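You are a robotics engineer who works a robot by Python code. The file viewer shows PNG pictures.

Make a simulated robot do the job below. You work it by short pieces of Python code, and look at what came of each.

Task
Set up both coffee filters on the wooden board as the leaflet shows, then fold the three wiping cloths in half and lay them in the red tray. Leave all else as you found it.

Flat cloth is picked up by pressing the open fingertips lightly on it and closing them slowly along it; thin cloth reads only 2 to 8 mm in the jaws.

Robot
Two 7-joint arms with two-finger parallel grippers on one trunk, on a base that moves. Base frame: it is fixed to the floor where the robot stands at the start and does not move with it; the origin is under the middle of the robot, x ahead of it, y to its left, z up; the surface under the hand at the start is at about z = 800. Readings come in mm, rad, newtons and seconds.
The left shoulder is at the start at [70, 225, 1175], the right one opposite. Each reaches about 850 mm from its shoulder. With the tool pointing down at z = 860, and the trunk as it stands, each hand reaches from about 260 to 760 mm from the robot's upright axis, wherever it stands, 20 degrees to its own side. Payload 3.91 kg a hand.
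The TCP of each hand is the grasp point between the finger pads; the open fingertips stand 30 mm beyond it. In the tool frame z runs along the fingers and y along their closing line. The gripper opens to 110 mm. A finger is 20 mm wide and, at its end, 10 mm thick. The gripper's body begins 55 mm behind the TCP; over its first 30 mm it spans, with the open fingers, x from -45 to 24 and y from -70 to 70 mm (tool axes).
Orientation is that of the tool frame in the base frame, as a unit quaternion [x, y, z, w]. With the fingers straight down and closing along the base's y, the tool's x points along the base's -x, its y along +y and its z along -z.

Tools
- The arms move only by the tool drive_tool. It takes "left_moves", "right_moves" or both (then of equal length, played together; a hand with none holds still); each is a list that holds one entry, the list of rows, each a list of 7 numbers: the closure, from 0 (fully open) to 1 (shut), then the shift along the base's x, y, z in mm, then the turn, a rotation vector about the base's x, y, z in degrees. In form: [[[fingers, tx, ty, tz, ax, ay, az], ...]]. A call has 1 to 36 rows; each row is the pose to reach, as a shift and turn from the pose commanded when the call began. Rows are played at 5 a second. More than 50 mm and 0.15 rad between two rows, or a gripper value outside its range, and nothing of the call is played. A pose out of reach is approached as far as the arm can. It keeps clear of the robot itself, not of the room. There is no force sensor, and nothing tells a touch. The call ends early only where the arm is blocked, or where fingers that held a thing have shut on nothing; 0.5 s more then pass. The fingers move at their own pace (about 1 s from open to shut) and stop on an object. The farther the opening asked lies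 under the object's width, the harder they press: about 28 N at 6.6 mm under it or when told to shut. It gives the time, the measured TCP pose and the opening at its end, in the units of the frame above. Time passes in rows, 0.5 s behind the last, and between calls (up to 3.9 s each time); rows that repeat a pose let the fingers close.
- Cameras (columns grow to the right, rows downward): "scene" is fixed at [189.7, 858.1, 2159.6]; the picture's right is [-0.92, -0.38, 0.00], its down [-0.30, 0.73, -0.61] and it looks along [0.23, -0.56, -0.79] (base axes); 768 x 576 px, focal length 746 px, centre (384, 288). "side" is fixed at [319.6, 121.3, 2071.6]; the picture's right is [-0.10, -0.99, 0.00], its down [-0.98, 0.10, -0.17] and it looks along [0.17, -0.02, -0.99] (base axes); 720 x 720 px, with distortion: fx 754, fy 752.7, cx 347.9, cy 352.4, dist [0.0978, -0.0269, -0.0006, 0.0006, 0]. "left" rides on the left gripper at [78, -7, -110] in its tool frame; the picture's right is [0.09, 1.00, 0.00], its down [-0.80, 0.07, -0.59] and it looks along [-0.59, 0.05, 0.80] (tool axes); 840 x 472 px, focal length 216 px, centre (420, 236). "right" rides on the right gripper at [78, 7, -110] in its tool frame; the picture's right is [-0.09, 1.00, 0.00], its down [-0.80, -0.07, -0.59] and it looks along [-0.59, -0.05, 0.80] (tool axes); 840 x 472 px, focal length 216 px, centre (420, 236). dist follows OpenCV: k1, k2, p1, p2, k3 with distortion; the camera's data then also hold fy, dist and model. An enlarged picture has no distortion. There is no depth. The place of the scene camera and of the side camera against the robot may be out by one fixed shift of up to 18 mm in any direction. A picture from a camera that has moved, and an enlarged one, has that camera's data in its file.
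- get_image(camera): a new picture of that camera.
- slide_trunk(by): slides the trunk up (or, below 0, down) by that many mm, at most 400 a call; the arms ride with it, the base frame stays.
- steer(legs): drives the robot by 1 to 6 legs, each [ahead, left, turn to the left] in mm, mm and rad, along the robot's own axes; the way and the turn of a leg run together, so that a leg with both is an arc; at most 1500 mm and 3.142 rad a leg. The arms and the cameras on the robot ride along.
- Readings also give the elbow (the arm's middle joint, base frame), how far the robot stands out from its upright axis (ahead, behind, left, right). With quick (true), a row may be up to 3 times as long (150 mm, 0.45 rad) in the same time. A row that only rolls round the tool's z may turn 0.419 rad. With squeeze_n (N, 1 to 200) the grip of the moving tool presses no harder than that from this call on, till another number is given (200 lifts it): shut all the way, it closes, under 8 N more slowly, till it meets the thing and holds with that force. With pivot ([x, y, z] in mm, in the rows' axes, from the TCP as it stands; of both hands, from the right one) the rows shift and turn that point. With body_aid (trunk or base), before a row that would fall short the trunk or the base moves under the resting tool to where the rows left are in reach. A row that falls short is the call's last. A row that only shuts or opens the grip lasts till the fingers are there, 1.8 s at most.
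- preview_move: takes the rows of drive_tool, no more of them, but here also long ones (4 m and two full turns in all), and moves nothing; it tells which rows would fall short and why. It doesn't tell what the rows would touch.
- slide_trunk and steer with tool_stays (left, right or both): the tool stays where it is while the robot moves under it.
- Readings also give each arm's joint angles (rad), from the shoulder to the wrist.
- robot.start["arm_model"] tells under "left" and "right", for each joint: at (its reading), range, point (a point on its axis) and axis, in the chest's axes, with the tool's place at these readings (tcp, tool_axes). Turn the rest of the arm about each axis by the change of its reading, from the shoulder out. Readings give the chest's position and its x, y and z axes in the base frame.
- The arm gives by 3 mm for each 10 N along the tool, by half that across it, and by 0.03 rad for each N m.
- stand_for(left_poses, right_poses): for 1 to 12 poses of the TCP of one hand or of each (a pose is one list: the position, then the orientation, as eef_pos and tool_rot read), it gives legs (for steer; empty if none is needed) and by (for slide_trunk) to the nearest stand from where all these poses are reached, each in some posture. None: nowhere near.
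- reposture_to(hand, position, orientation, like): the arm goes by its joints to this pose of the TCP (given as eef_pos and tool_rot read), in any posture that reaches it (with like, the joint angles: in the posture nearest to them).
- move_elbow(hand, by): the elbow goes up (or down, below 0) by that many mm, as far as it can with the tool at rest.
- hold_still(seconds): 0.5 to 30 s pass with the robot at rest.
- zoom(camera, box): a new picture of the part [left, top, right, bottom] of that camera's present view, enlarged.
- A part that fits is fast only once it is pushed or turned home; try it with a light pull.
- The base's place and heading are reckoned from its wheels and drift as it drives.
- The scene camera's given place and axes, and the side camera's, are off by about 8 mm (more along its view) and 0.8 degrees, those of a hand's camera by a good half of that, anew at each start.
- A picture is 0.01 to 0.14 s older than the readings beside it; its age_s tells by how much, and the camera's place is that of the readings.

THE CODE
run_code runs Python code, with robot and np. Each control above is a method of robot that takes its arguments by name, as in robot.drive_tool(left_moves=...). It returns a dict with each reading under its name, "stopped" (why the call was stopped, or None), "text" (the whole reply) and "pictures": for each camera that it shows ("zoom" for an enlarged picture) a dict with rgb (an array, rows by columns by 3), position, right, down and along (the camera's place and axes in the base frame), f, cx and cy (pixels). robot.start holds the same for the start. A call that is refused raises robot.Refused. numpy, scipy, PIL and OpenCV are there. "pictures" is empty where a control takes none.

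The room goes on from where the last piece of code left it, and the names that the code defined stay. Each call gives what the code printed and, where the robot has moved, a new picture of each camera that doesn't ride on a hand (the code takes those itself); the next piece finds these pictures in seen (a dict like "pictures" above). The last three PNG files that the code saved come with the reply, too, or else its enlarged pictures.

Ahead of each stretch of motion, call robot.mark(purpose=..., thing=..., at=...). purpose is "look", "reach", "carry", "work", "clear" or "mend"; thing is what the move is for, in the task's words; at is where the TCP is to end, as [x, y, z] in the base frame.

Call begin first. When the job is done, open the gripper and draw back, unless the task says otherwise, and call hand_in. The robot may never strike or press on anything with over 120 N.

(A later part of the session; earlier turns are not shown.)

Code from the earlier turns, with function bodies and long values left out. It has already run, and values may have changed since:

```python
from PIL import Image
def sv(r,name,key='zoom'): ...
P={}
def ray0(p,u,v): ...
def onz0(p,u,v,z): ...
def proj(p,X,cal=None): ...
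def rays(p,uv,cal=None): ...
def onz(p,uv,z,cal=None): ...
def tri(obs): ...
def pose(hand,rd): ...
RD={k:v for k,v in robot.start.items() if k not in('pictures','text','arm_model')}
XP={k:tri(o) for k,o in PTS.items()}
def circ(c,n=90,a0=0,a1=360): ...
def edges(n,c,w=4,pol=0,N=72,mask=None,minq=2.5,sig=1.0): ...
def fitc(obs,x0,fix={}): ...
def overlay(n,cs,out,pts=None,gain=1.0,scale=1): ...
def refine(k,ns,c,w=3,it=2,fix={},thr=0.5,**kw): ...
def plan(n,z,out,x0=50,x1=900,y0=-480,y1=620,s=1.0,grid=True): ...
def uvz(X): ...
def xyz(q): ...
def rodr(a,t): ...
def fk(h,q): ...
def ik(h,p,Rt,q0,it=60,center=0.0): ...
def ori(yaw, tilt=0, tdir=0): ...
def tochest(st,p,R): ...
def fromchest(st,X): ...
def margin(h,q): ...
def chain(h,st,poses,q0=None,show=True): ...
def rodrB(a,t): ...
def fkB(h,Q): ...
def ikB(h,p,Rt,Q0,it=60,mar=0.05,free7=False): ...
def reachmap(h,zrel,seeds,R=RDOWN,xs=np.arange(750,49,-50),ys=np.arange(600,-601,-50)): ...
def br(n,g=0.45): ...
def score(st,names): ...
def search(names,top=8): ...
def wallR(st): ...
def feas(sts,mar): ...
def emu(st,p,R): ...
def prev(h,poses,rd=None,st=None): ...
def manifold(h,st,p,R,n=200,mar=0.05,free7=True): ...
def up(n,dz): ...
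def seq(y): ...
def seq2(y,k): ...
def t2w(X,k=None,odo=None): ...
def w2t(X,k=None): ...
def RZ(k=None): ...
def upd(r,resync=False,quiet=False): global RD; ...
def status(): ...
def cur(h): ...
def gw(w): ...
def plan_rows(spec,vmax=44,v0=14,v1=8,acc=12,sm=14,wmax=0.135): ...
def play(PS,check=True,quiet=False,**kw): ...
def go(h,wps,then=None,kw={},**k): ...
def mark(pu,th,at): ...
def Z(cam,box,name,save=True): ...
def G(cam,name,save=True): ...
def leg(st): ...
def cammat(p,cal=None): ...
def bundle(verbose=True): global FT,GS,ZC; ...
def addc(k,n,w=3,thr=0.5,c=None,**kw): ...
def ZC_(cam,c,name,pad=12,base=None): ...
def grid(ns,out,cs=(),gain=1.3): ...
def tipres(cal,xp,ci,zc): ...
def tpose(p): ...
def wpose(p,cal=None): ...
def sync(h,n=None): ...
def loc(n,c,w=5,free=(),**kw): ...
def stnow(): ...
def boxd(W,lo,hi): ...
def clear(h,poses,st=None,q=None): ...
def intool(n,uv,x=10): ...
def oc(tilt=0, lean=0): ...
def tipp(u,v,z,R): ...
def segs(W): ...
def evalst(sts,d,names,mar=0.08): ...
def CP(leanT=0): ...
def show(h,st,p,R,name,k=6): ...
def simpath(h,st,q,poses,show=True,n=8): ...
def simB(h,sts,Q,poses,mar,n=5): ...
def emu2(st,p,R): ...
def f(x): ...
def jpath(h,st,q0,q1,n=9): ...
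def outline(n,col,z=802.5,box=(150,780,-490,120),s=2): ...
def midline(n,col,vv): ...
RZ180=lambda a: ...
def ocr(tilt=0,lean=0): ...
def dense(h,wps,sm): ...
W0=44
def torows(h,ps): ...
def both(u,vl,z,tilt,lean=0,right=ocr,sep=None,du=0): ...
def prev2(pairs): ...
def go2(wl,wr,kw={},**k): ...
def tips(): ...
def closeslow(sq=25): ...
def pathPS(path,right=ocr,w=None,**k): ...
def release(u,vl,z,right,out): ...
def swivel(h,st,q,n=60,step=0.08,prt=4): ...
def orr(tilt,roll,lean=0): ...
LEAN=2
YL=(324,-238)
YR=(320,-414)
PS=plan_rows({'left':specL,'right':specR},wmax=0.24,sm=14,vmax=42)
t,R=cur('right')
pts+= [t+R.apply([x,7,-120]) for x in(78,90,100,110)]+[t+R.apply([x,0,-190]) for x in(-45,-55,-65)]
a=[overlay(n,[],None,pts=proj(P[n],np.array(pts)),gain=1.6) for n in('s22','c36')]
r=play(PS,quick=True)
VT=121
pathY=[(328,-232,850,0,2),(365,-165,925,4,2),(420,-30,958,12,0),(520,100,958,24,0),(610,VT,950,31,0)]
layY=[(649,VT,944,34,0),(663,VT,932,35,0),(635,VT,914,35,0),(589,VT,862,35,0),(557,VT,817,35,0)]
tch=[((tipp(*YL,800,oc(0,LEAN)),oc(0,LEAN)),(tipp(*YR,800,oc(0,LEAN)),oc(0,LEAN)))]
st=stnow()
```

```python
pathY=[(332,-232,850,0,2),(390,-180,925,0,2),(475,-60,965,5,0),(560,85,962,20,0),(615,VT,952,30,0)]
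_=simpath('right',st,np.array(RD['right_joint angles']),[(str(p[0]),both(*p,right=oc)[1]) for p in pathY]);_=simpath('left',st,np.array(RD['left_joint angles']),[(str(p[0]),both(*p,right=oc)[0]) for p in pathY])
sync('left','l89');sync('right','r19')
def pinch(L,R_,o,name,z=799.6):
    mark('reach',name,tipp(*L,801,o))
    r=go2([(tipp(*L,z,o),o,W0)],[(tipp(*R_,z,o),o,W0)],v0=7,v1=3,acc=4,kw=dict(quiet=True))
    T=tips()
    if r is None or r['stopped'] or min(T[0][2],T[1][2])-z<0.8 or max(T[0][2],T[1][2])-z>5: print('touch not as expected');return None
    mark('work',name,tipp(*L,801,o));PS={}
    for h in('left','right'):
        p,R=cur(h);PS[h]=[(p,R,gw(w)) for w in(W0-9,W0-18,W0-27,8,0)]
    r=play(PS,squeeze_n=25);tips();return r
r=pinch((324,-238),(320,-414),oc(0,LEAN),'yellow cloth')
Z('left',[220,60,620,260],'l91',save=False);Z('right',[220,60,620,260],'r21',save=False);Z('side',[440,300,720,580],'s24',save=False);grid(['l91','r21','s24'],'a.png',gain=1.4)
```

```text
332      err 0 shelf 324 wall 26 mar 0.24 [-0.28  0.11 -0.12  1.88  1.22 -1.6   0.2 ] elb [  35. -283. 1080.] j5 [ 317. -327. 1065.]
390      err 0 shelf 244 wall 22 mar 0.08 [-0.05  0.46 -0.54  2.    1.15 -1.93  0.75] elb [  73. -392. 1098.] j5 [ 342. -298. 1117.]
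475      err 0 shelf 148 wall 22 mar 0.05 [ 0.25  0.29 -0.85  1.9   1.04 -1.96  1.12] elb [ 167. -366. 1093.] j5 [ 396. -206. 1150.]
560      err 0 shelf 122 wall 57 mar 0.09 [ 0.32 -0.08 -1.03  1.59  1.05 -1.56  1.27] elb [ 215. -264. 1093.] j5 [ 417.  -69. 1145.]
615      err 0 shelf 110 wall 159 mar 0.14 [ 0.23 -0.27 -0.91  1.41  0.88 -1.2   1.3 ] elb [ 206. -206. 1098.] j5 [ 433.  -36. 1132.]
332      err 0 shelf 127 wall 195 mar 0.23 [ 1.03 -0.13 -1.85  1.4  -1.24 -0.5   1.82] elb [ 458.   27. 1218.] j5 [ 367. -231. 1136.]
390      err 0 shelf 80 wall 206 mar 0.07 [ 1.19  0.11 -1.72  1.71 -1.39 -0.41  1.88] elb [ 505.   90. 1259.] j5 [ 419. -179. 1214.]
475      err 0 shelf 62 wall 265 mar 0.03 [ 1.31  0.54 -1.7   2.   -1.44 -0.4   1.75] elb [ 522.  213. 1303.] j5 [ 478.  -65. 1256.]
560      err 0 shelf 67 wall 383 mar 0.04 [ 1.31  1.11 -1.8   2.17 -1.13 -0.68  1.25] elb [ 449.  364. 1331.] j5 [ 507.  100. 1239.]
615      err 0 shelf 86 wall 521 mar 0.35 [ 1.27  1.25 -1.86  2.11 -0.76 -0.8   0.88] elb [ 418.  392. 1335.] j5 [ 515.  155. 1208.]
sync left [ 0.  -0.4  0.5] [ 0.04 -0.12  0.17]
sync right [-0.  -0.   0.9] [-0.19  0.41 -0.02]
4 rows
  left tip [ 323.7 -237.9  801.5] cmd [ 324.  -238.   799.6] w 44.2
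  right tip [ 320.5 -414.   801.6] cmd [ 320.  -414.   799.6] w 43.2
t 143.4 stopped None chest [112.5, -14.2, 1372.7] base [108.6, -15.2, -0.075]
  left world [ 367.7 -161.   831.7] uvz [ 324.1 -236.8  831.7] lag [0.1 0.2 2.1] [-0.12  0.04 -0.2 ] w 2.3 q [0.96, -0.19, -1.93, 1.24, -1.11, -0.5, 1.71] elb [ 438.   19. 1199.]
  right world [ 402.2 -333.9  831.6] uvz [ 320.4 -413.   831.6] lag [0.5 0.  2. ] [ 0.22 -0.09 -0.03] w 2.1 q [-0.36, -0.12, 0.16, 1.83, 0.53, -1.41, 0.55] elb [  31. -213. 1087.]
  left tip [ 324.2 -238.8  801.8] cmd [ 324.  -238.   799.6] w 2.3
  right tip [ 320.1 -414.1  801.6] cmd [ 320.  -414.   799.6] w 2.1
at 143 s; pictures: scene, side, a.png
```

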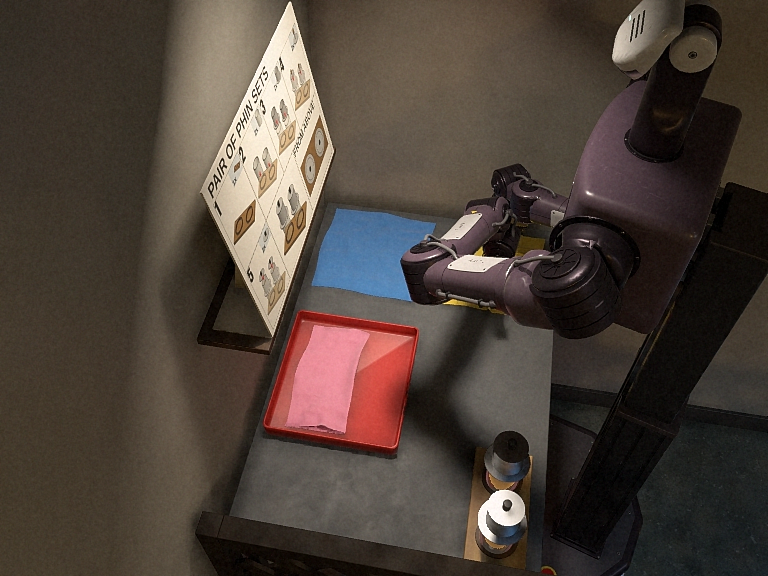

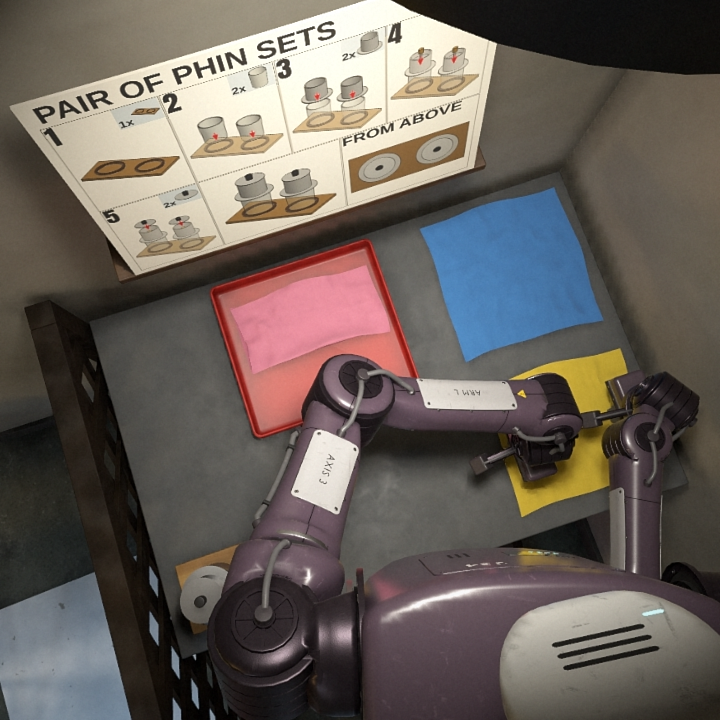

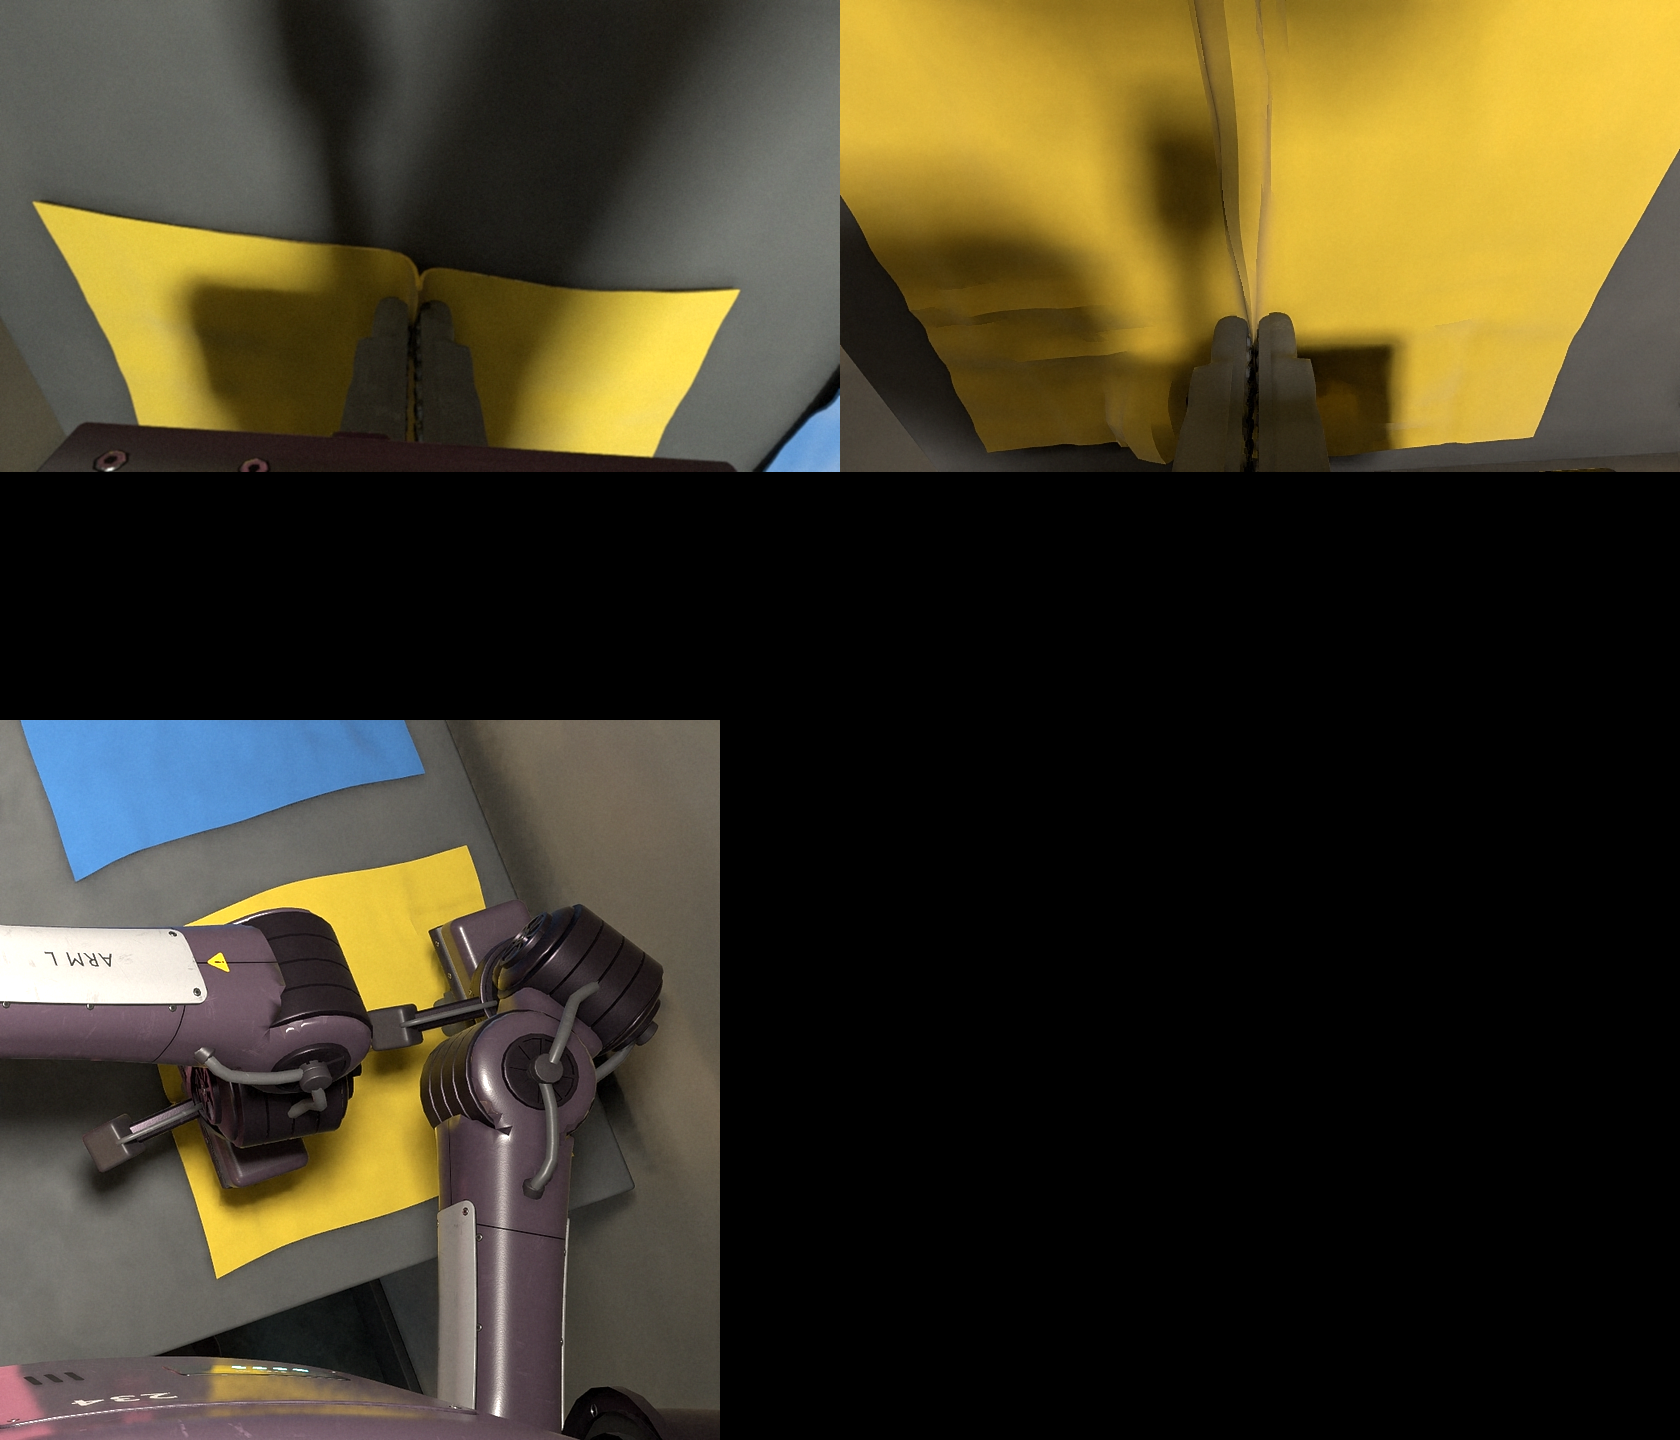

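```python
print(uvz(onz('l91',[(33,201),(740,290)],803)).round(0),uvz(onz('r21',[(147,451),(693,437)],803)).round(0))
B=[both(*p,right=oc,du=-4*(1-i/4)) for i,p in enumerate(pathY)]
PS=plan_rows({'left':[b[0] for b in B],'right':[b[1] for b in B]},vmax=36,v0=10,acc=8,sm=16)
_=clear('right',PS['right'][1::3])
mark('carry','yellow cloth',B[-1][0][0])
r=play(PS)
G('left','l92',save=False);G('right','r22',save=False);Z('left',[300,90,480,220],'l93',save=False);Z('scene',[250,295,430,460],'c37',save=False);Z('side',[190,220,450,480],'s25',save=False);grid(['l93','r22','c37','s25'],'a.png')
```

```text
[[ 213. -207.  803.]
 [ 430. -216.  803.]] [[ 210. -454.  803.]
 [ 423. -466.  803.]]
[ 324. -410.  856.] err 0 shelf 357 wall 33 elb [  20. -234. 1086.] j5 [ 282. -341. 1050.] [-0.38 -0.05  0.08  1.89  0.59 -1.49  0.6 ]
[ 364. -375.  926.] err 0 shelf 285 wall 68 elb [  25. -313. 1085.] j5 [ 310. -319. 1102.] [-0.29  0.22 -0.21  2.02  0.73 -1.74  0.82]
[ 422. -306.  972.] err 0 shelf 206 wall 64 elb [  81. -347. 1082.] j5 [ 352. -271. 1136.] [-0.06  0.29 -0.5   2.03  0.72 -1.88  1.11]
[ 478. -222.  994.] err 0 shelf 152 wall 80 elb [ 144. -331. 1081.] j5 [ 390. -205. 1153.] [ 0.13  0.19 -0.72  1.93  0.69 -1.86  1.33]
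[ 527. -131.  991.] err 0 shelf 134 wall 115 elb [ 184. -296. 1084.] j5 [ 405. -126. 1147.] [ 0.24  0.05 -0.92  1.76  0.7  -1.66  1.51]
[572. -75. 985.] err 0 shelf 121 wall 153 elb [ 207. -258. 1091.] j5 [ 422.  -75. 1135.] [ 0.29 -0.09 -0.98  1.56  0.7  -1.44  1.57]
[600. -55. 978.] err 0 shelf 114 wall 173 elb [ 214. -238. 1095.] j5 [ 432.  -57. 1125.] [ 0.29 -0.16 -0.97  1.45  0.67 -1.28  1.59]
t 147.9 stopped None chest [115.0, -10.9, 1372.6] base [108.5, -15.3, -0.075]
  left world [559.8 251.1 977.2] uvz [600.8 124.  977.2] lag [ 0.2  3.1 -0.8] [ 0.18  0.27 -0.3 ] w 2.3 q [1.56, 1.2, -2.18, 2.12, -0.72, -0.78, 0.97] elb [ 436.  385. 1359.]
  right world [598.4  77.7 977.4] uvz [601.  -53.7 977.4] lag [ 0.7  1.5 -0.6] [0.24 0.25 0.14] w 2.1 q [0.31, -0.1, -1.0, 1.49, 0.55, -1.31, 1.74] elb [ 216. -254. 1094.]
at 149 s; pictures: scene, side, a.png
```

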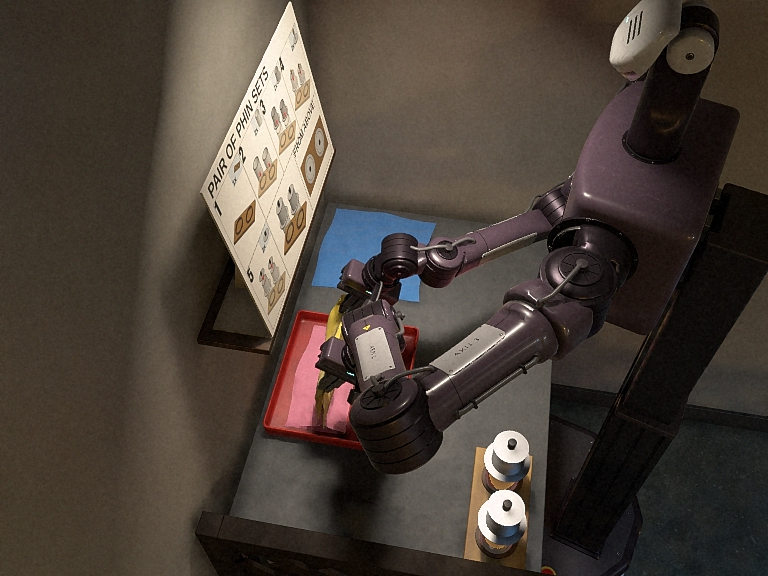

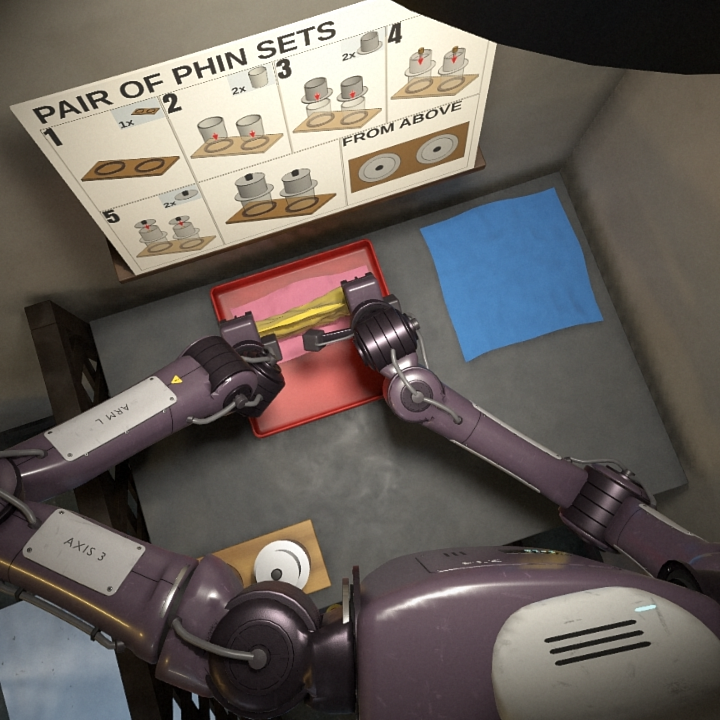

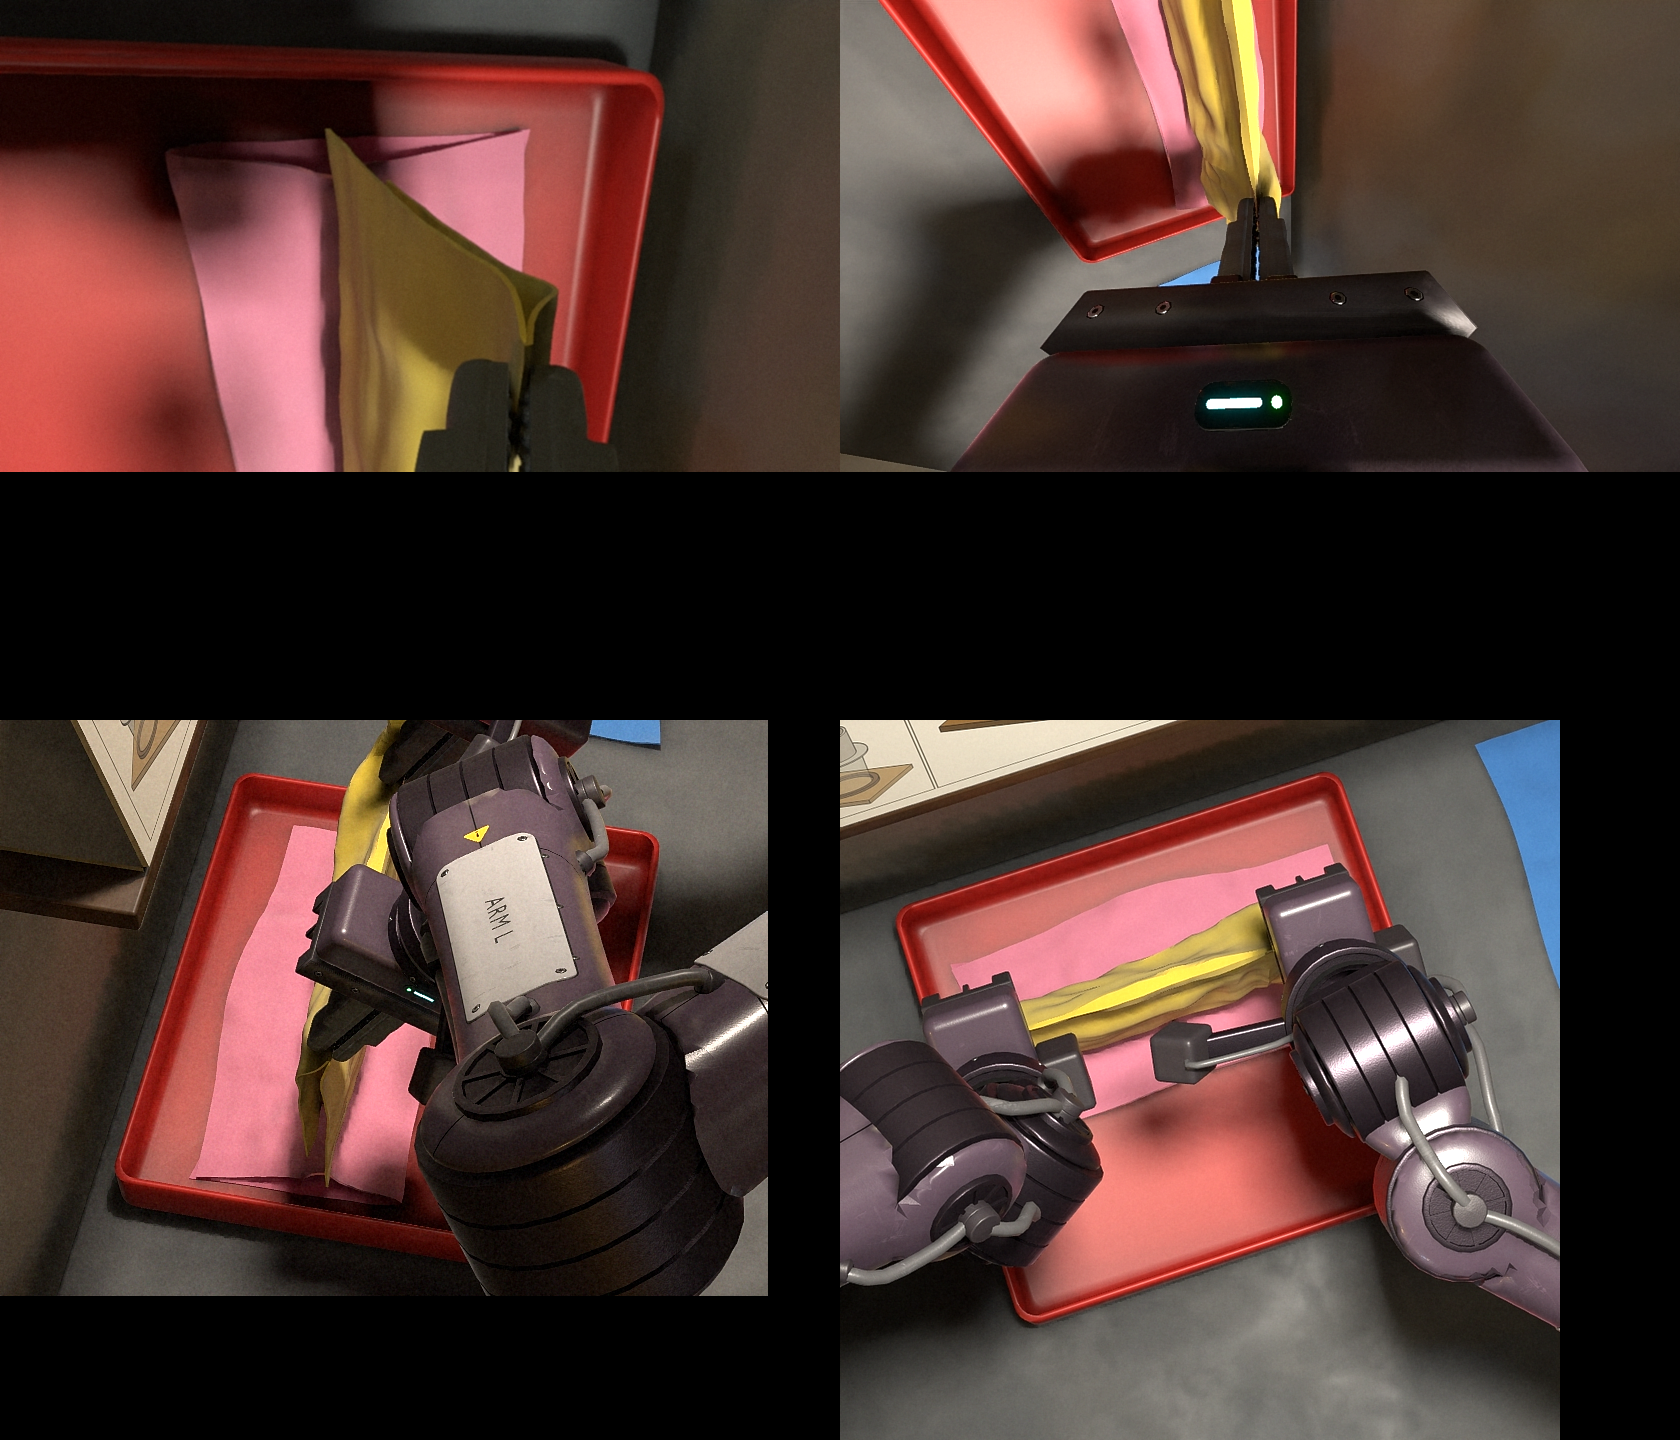

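```python
import inspect
status()
print(tips())
print(layY)
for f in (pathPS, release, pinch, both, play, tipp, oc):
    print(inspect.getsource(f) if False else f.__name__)
Z('scene',[250,295,430,460],'s_chk',True)
Z('side',[190,220,450,480],'t_chk',True)
```

```text
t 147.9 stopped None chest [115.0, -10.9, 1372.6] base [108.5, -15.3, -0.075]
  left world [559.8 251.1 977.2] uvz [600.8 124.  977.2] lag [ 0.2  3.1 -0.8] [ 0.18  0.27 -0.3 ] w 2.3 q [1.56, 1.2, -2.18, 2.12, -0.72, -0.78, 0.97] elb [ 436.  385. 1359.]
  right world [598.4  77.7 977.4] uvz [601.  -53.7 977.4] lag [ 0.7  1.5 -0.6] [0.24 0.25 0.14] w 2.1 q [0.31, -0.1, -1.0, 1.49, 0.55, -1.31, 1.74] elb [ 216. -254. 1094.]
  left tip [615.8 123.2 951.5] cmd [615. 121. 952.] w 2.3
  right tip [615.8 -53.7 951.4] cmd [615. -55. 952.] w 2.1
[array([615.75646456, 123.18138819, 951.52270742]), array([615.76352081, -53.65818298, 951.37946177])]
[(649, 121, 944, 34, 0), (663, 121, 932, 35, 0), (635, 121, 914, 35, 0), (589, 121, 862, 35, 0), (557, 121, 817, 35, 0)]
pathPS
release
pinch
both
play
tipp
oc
at 149 s; pictures: s_chk.png, t_chk.png
```

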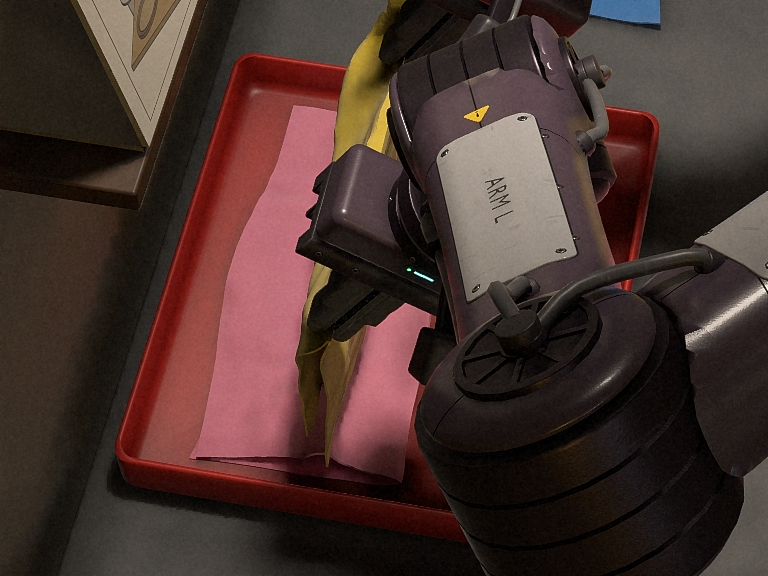

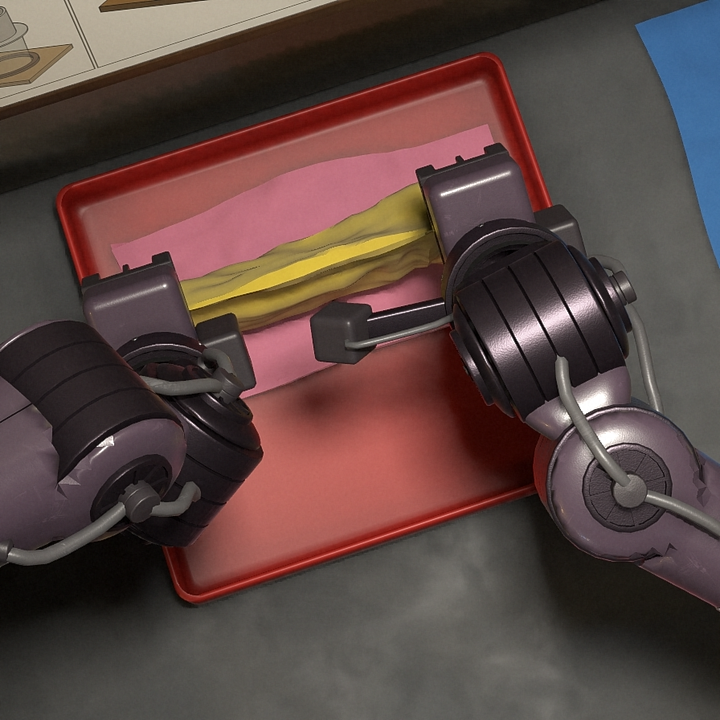

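```python
mark('carry','yellow cloth',xyz(557,VT-88,817) if True else None)
PS=pathPS(layY,right=oc,vmax=18,v0=10,v1=6,acc=6,sm=5); r=play(PS)
status()
Z('scene',[250,295,430,460],'s_chk',True)
Z('side',[190,220,450,480],'t_chk',True)
```

```text
Traceback (most recent call last):
  File "code90", line 1, in <module>
    mark('carry','yellow cloth',xyz(557,VT-88,817) if True else None)
                                ~~~^^^^^^^^^^^^^^^
TypeError: xyz() takes 1 positional argument but 3 were given
at 149 s; pictures: none, as the robot has not moved
```

```python
status()
print(xyz([557,VT-88,817]))
```

```text
t 147.9 stopped None chest [115.0, -10.9, 1372.6] base [108.5, -15.3, -0.075]
  left world [559.8 251.1 977.2] uvz [600.8 124.  977.2] lag [ 0.2  3.1 -0.8] [ 0.18  0.27 -0.3 ] w 2.3 q [1.56, 1.2, -2.18, 2.12, -0.72, -0.78, 0.97] elb [ 436.  385. 1359.]
  right world [598.4  77.7 977.4] uvz [601.  -53.7 977.4] lag [ 0.7  1.5 -0.6] [0.24 0.25 0.14] w 2.1 q [0.31, -0.1, -1.0, 1.49, 0.55, -1.31, 1.74] elb [ 216. -254. 1094.]
[536.65436871 152.7746332  817.        ]
at 149 s; pictures: none, as the robot has not moved
```

```python
pL,RL=both(557,VT,817,35,0,right=oc)[0][:2]
print(pL, uvz(pL))
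mark('carry','yellow cloth',pL)
PS=pathPS(layY,right=oc,vmax=18,v0=10,v1=6,acc=6,sm=5); r=play(PS)
status()
Z('scene',[250,295,430,460],'s_chk',True)
Z('side',[190,220,450,480],'t_chk',True)
```

```text
[500.80827114 234.96434195 841.57456133] [539.79270691 121.         841.57456133]
t 153.0 stopped None chest [113.9, -11.3, 1372.8] base [108.5, -15.3, -0.075]
  left world [500.2 236.  840.8] uvz [539.4 122.2 840.8] lag [-0.6  1.1 -0.8] [ 0.08  0.1  -0.26] w 2.3 q [0.98, 1.03, -2.19, 1.88, 0.18, -0.97, 0.42] elb [ 437.  358. 1269.]
  right world [539.6  63.1 841.3] uvz [540.5 -55.2 841.3] lag [ 0.7 -0.  -0.3] [-0.03  0.06  0.13] w 2.1 q [0.18, 0.03, -1.15, 1.33, 0.48, -0.91, 2.0] elb [ 166. -279. 1079.]
t 153.0 stopped None chest [113.9, -11.3, 1372.8] base [108.5, -15.3, -0.075]
  left world [500.2 236.  840.8] uvz [539.4 122.2 840.8] lag [-0.6  1.1 -0.8] [ 0.08  0.1  -0.26] w 2.3 q [0.98, 1.03, -2.19, 1.88, 0.18, -0.97, 0.42] elb [ 437.  358. 1269.]
  right world [539.6  63.1 841.3] uvz [540.5 -55.2 841.3] lag [ 0.7 -0.  -0.3] [-0.03  0.06  0.13] w 2.1 q [0.18, 0.03, -1.15, 1.33, 0.48, -0.91, 2.0] elb [ 166. -279. 1079.]
at 153 s; pictures: scene, side, s_chk.png, t_chk.png
```

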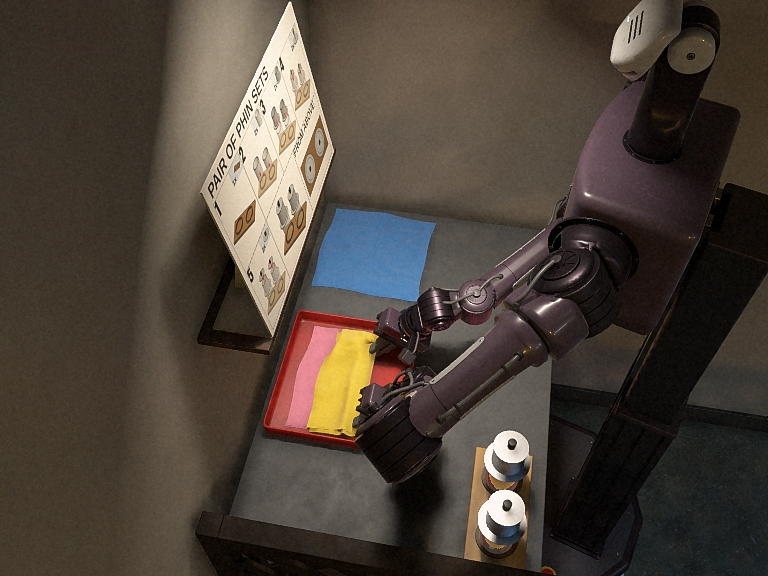

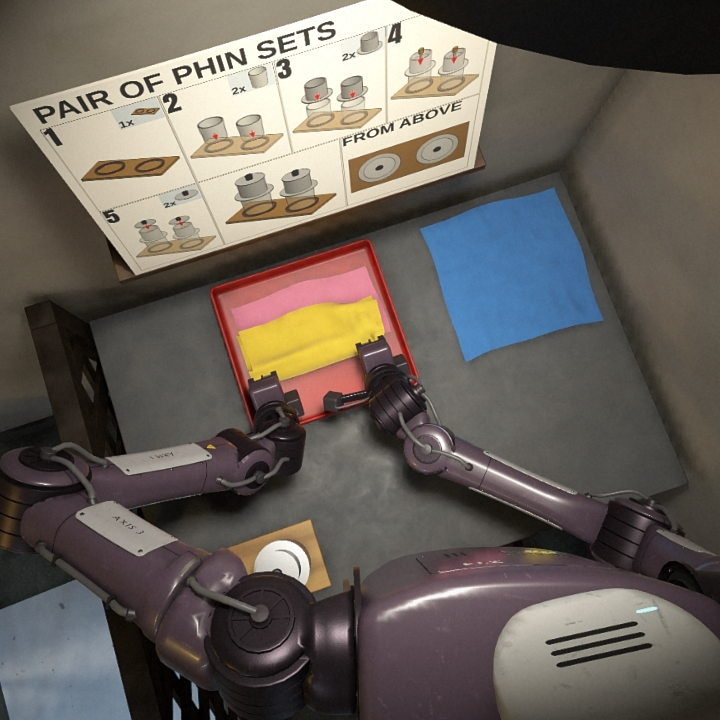

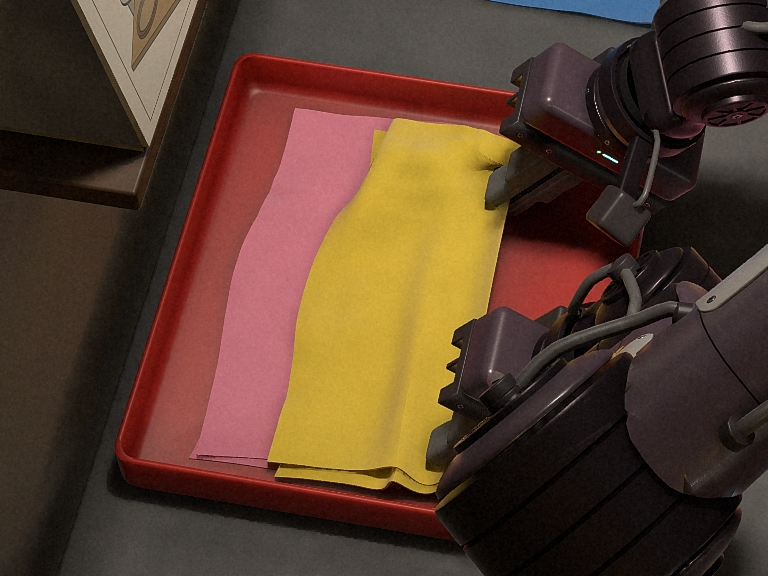

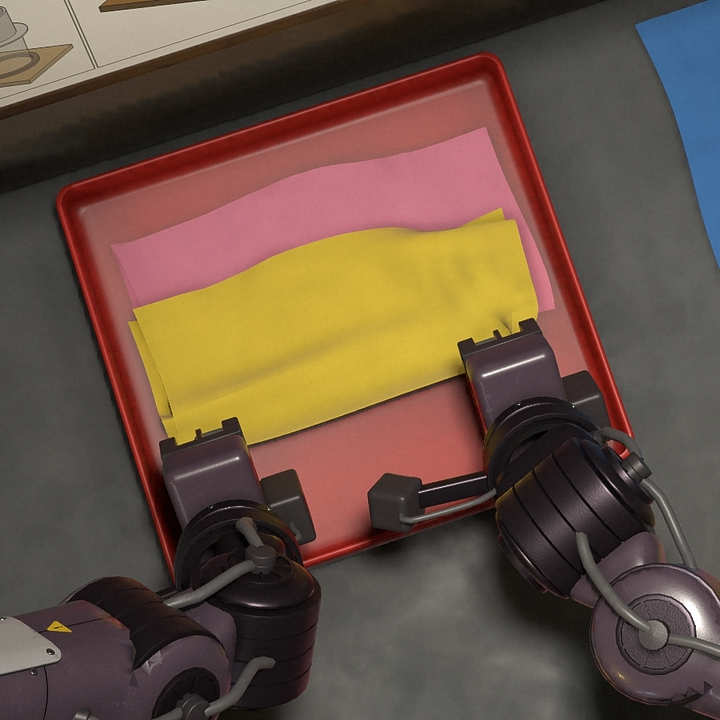

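```python
G('left','l1',True); G('right','r1',True)
Z('scene',[295,385,385,450],'s2',True)
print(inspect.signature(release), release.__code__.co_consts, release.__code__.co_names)
```

```text
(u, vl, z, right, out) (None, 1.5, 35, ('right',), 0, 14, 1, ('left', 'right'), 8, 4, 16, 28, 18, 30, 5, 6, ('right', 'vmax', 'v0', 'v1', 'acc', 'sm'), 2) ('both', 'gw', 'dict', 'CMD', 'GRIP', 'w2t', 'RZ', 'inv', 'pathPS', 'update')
at 153 s; pictures: l1.png, r1.png, s2.png
```

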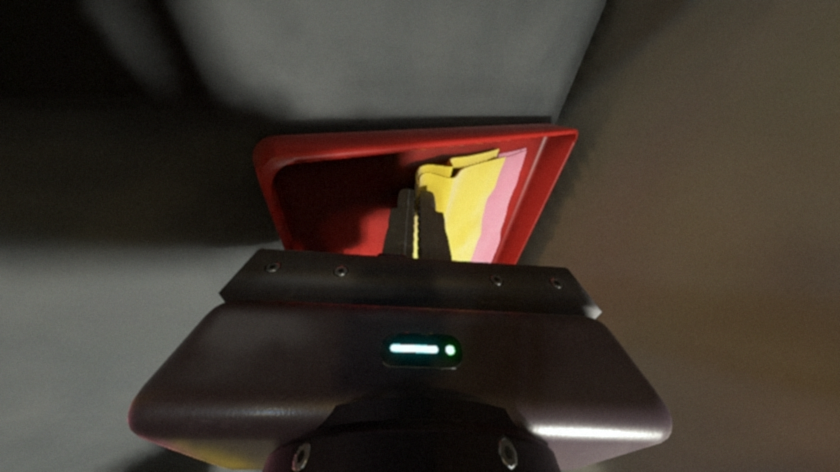

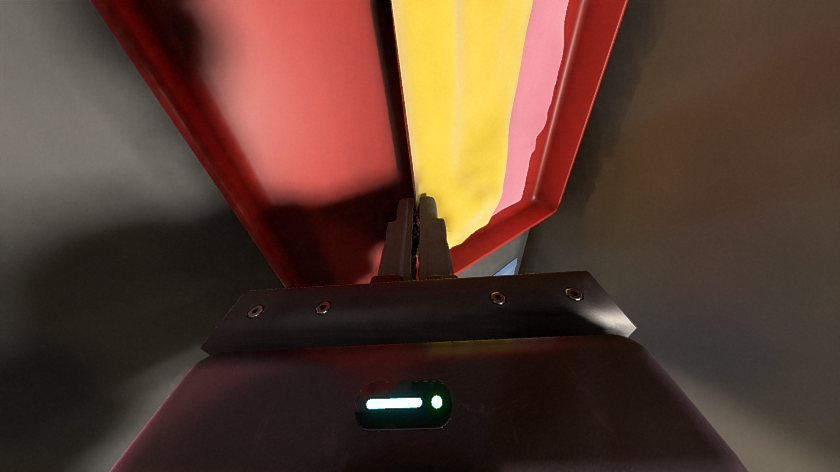

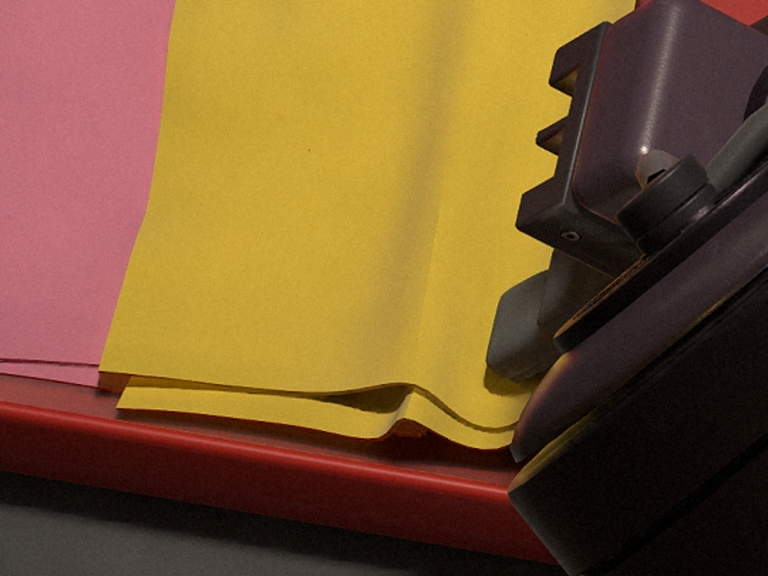

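```python
PS=release(557,VT,817,oc,[(515,VT,878,27,0,W0)])
pL=both(515,VT,878,27,0,right=oc)[0][0]
mark('clear','yellow cloth',pL)
r=play(PS)
Z('scene',[250,295,430,460],'s_chk',True)
Z('side',[190,220,450,480],'t_chk',True)
```

```text
t 155.8 stopped None chest [113.6, -11.2, 1372.9] base [108.6, -15.3, -0.075]
  left world [463.  228.3 904.4] uvz [501.5 122.6 904.4] lag [-0.3  1.6 -0.3] [-0.07  0.26 -0.03] w 44.5 q [0.92, 1.25, -1.9, 2.16, -0.3, -1.0, 0.6] elb [ 400.  400. 1299.]
  right world [501.7  54.8 904. ] uvz [501.7 -55.  904. ] lag [ 0.3  0.  -0.7] [0.29 0.22 0.22] w 44.2 q [0.16, 0.1, -1.17, 1.62, 0.56, -1.24, 1.91] elb [ 156. -297. 1078.]
at 156 s; pictures: scene, side, s_chk.png, t_chk.png
```

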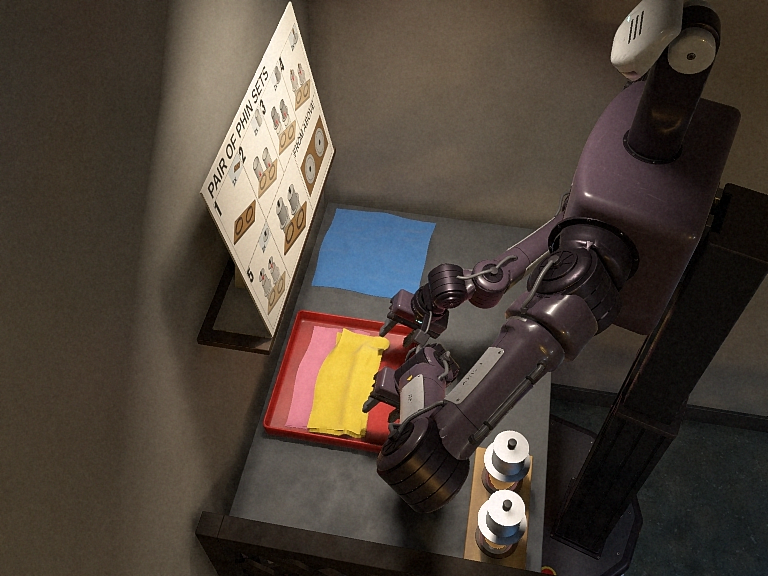

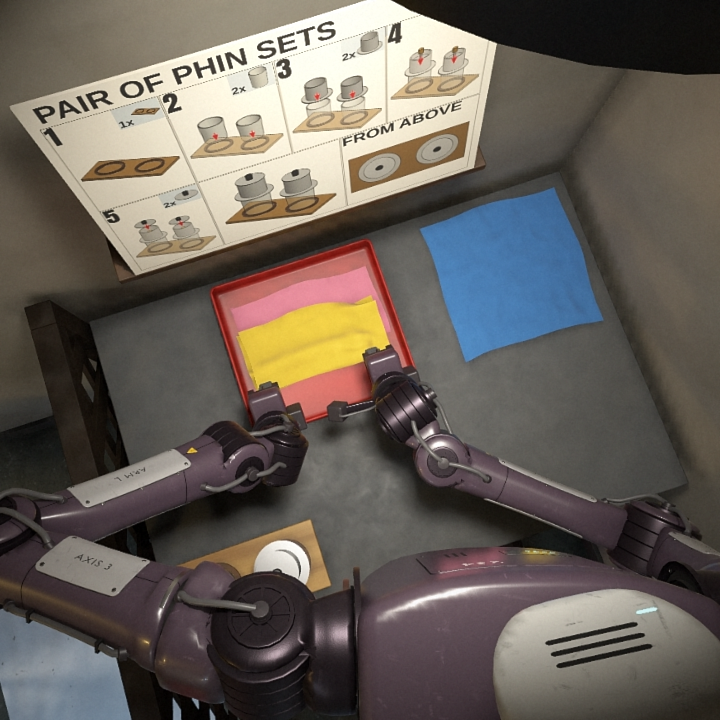

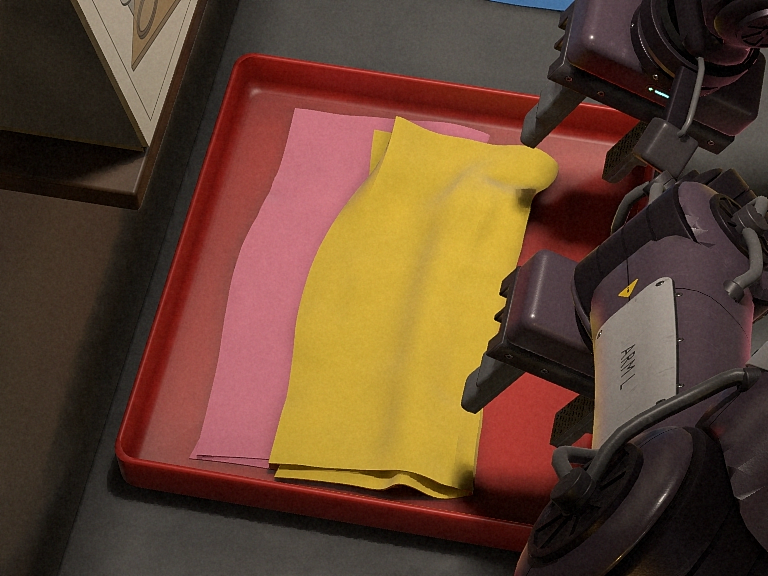

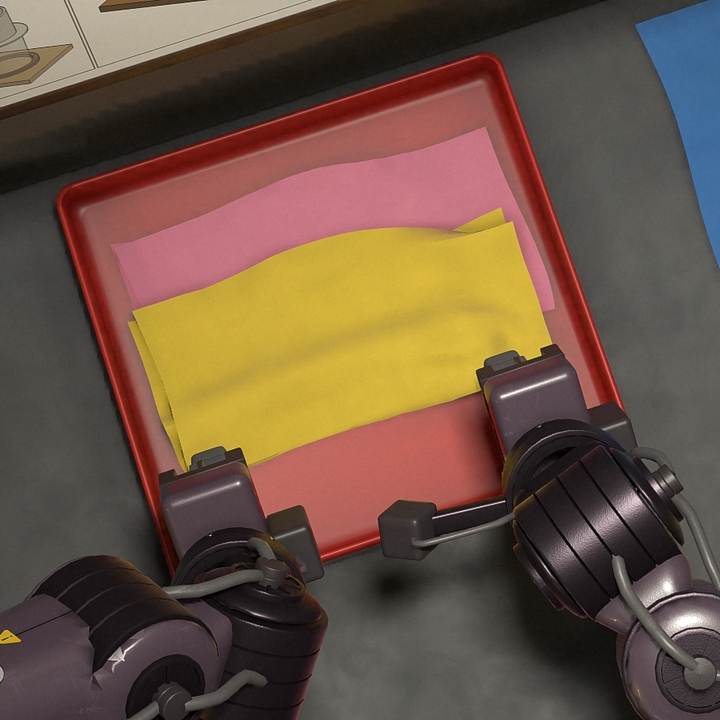

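```python
G('left','l1',True)
Z('right',[330,40,600,260],'r1',True)
Z('scene',[335,315,410,371],'s2',True)
```

```text
at 156 s; pictures: l1.png, r1.png, s2.png
```

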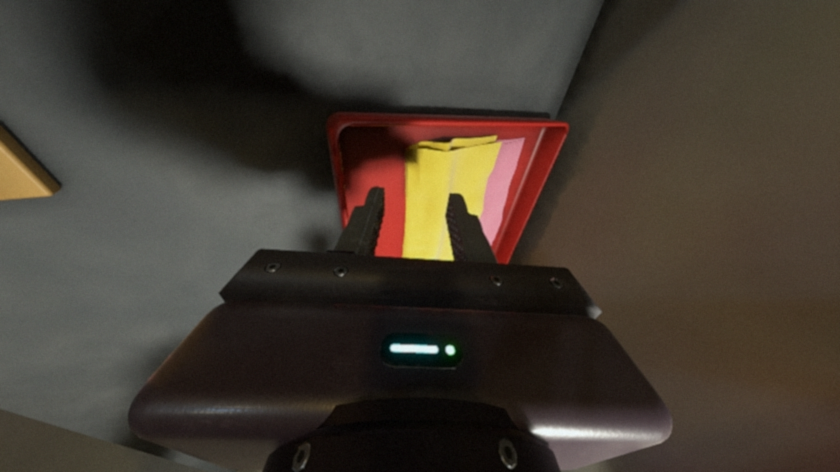

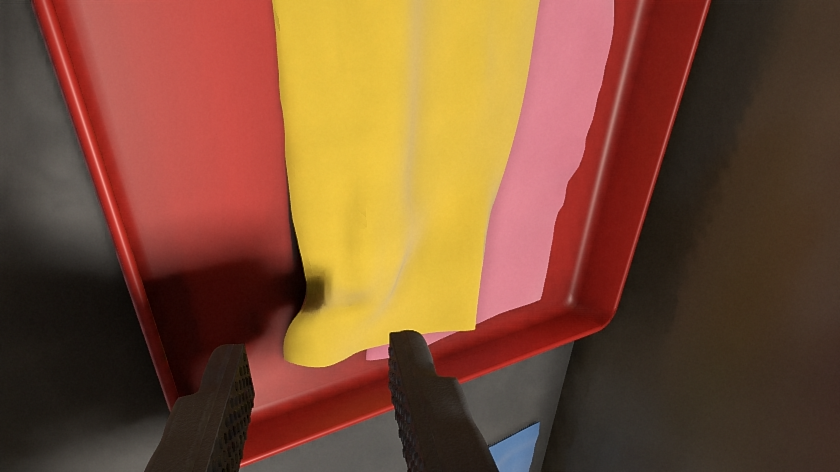

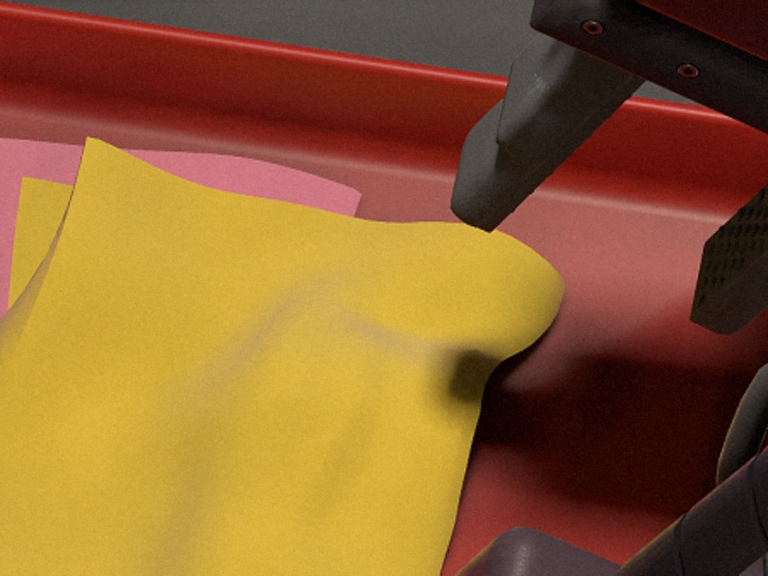

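```python
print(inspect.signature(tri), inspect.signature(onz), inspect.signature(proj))
def T(*a):
    try:
        r=tri(list(a))
    except Exception as e:
        print('err',e); return
    print(r, uvz(r[0]) if isinstance(r,tuple) else uvz(r))
T(('s2',(565,290)),('r1',(284,355)))
T(('s2',(87,137)),('r1',(476,329)),('t_chk',(512,222)))
T(('s_chk',(398,116)),('r1',(476,329)),('t_chk',(512,222)))
T(('s_chk',(374,130)),('t_chk',(501,208)))
T(('s_chk',(270,464)),('t_chk',(133,312)))
T(('s_chk',(275,478)),('t_chk',(128,322)))
T(('s_chk',(294,108)),('t_chk',(486,127)))
T(('s_chk',(489,135)),('t_chk',(555,309)),('r1',(367,360)))
```

```text
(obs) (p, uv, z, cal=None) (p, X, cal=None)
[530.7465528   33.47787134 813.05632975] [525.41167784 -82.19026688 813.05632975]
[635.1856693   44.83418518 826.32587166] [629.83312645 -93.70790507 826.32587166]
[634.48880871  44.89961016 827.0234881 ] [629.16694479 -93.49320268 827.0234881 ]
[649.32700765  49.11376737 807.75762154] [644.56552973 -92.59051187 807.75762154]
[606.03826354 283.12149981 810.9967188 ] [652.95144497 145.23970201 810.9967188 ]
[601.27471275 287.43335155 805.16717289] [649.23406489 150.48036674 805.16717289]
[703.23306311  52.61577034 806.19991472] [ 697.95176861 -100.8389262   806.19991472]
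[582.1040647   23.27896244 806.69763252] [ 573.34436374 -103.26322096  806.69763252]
at 156 s; pictures: none, as the robot has not moved
```

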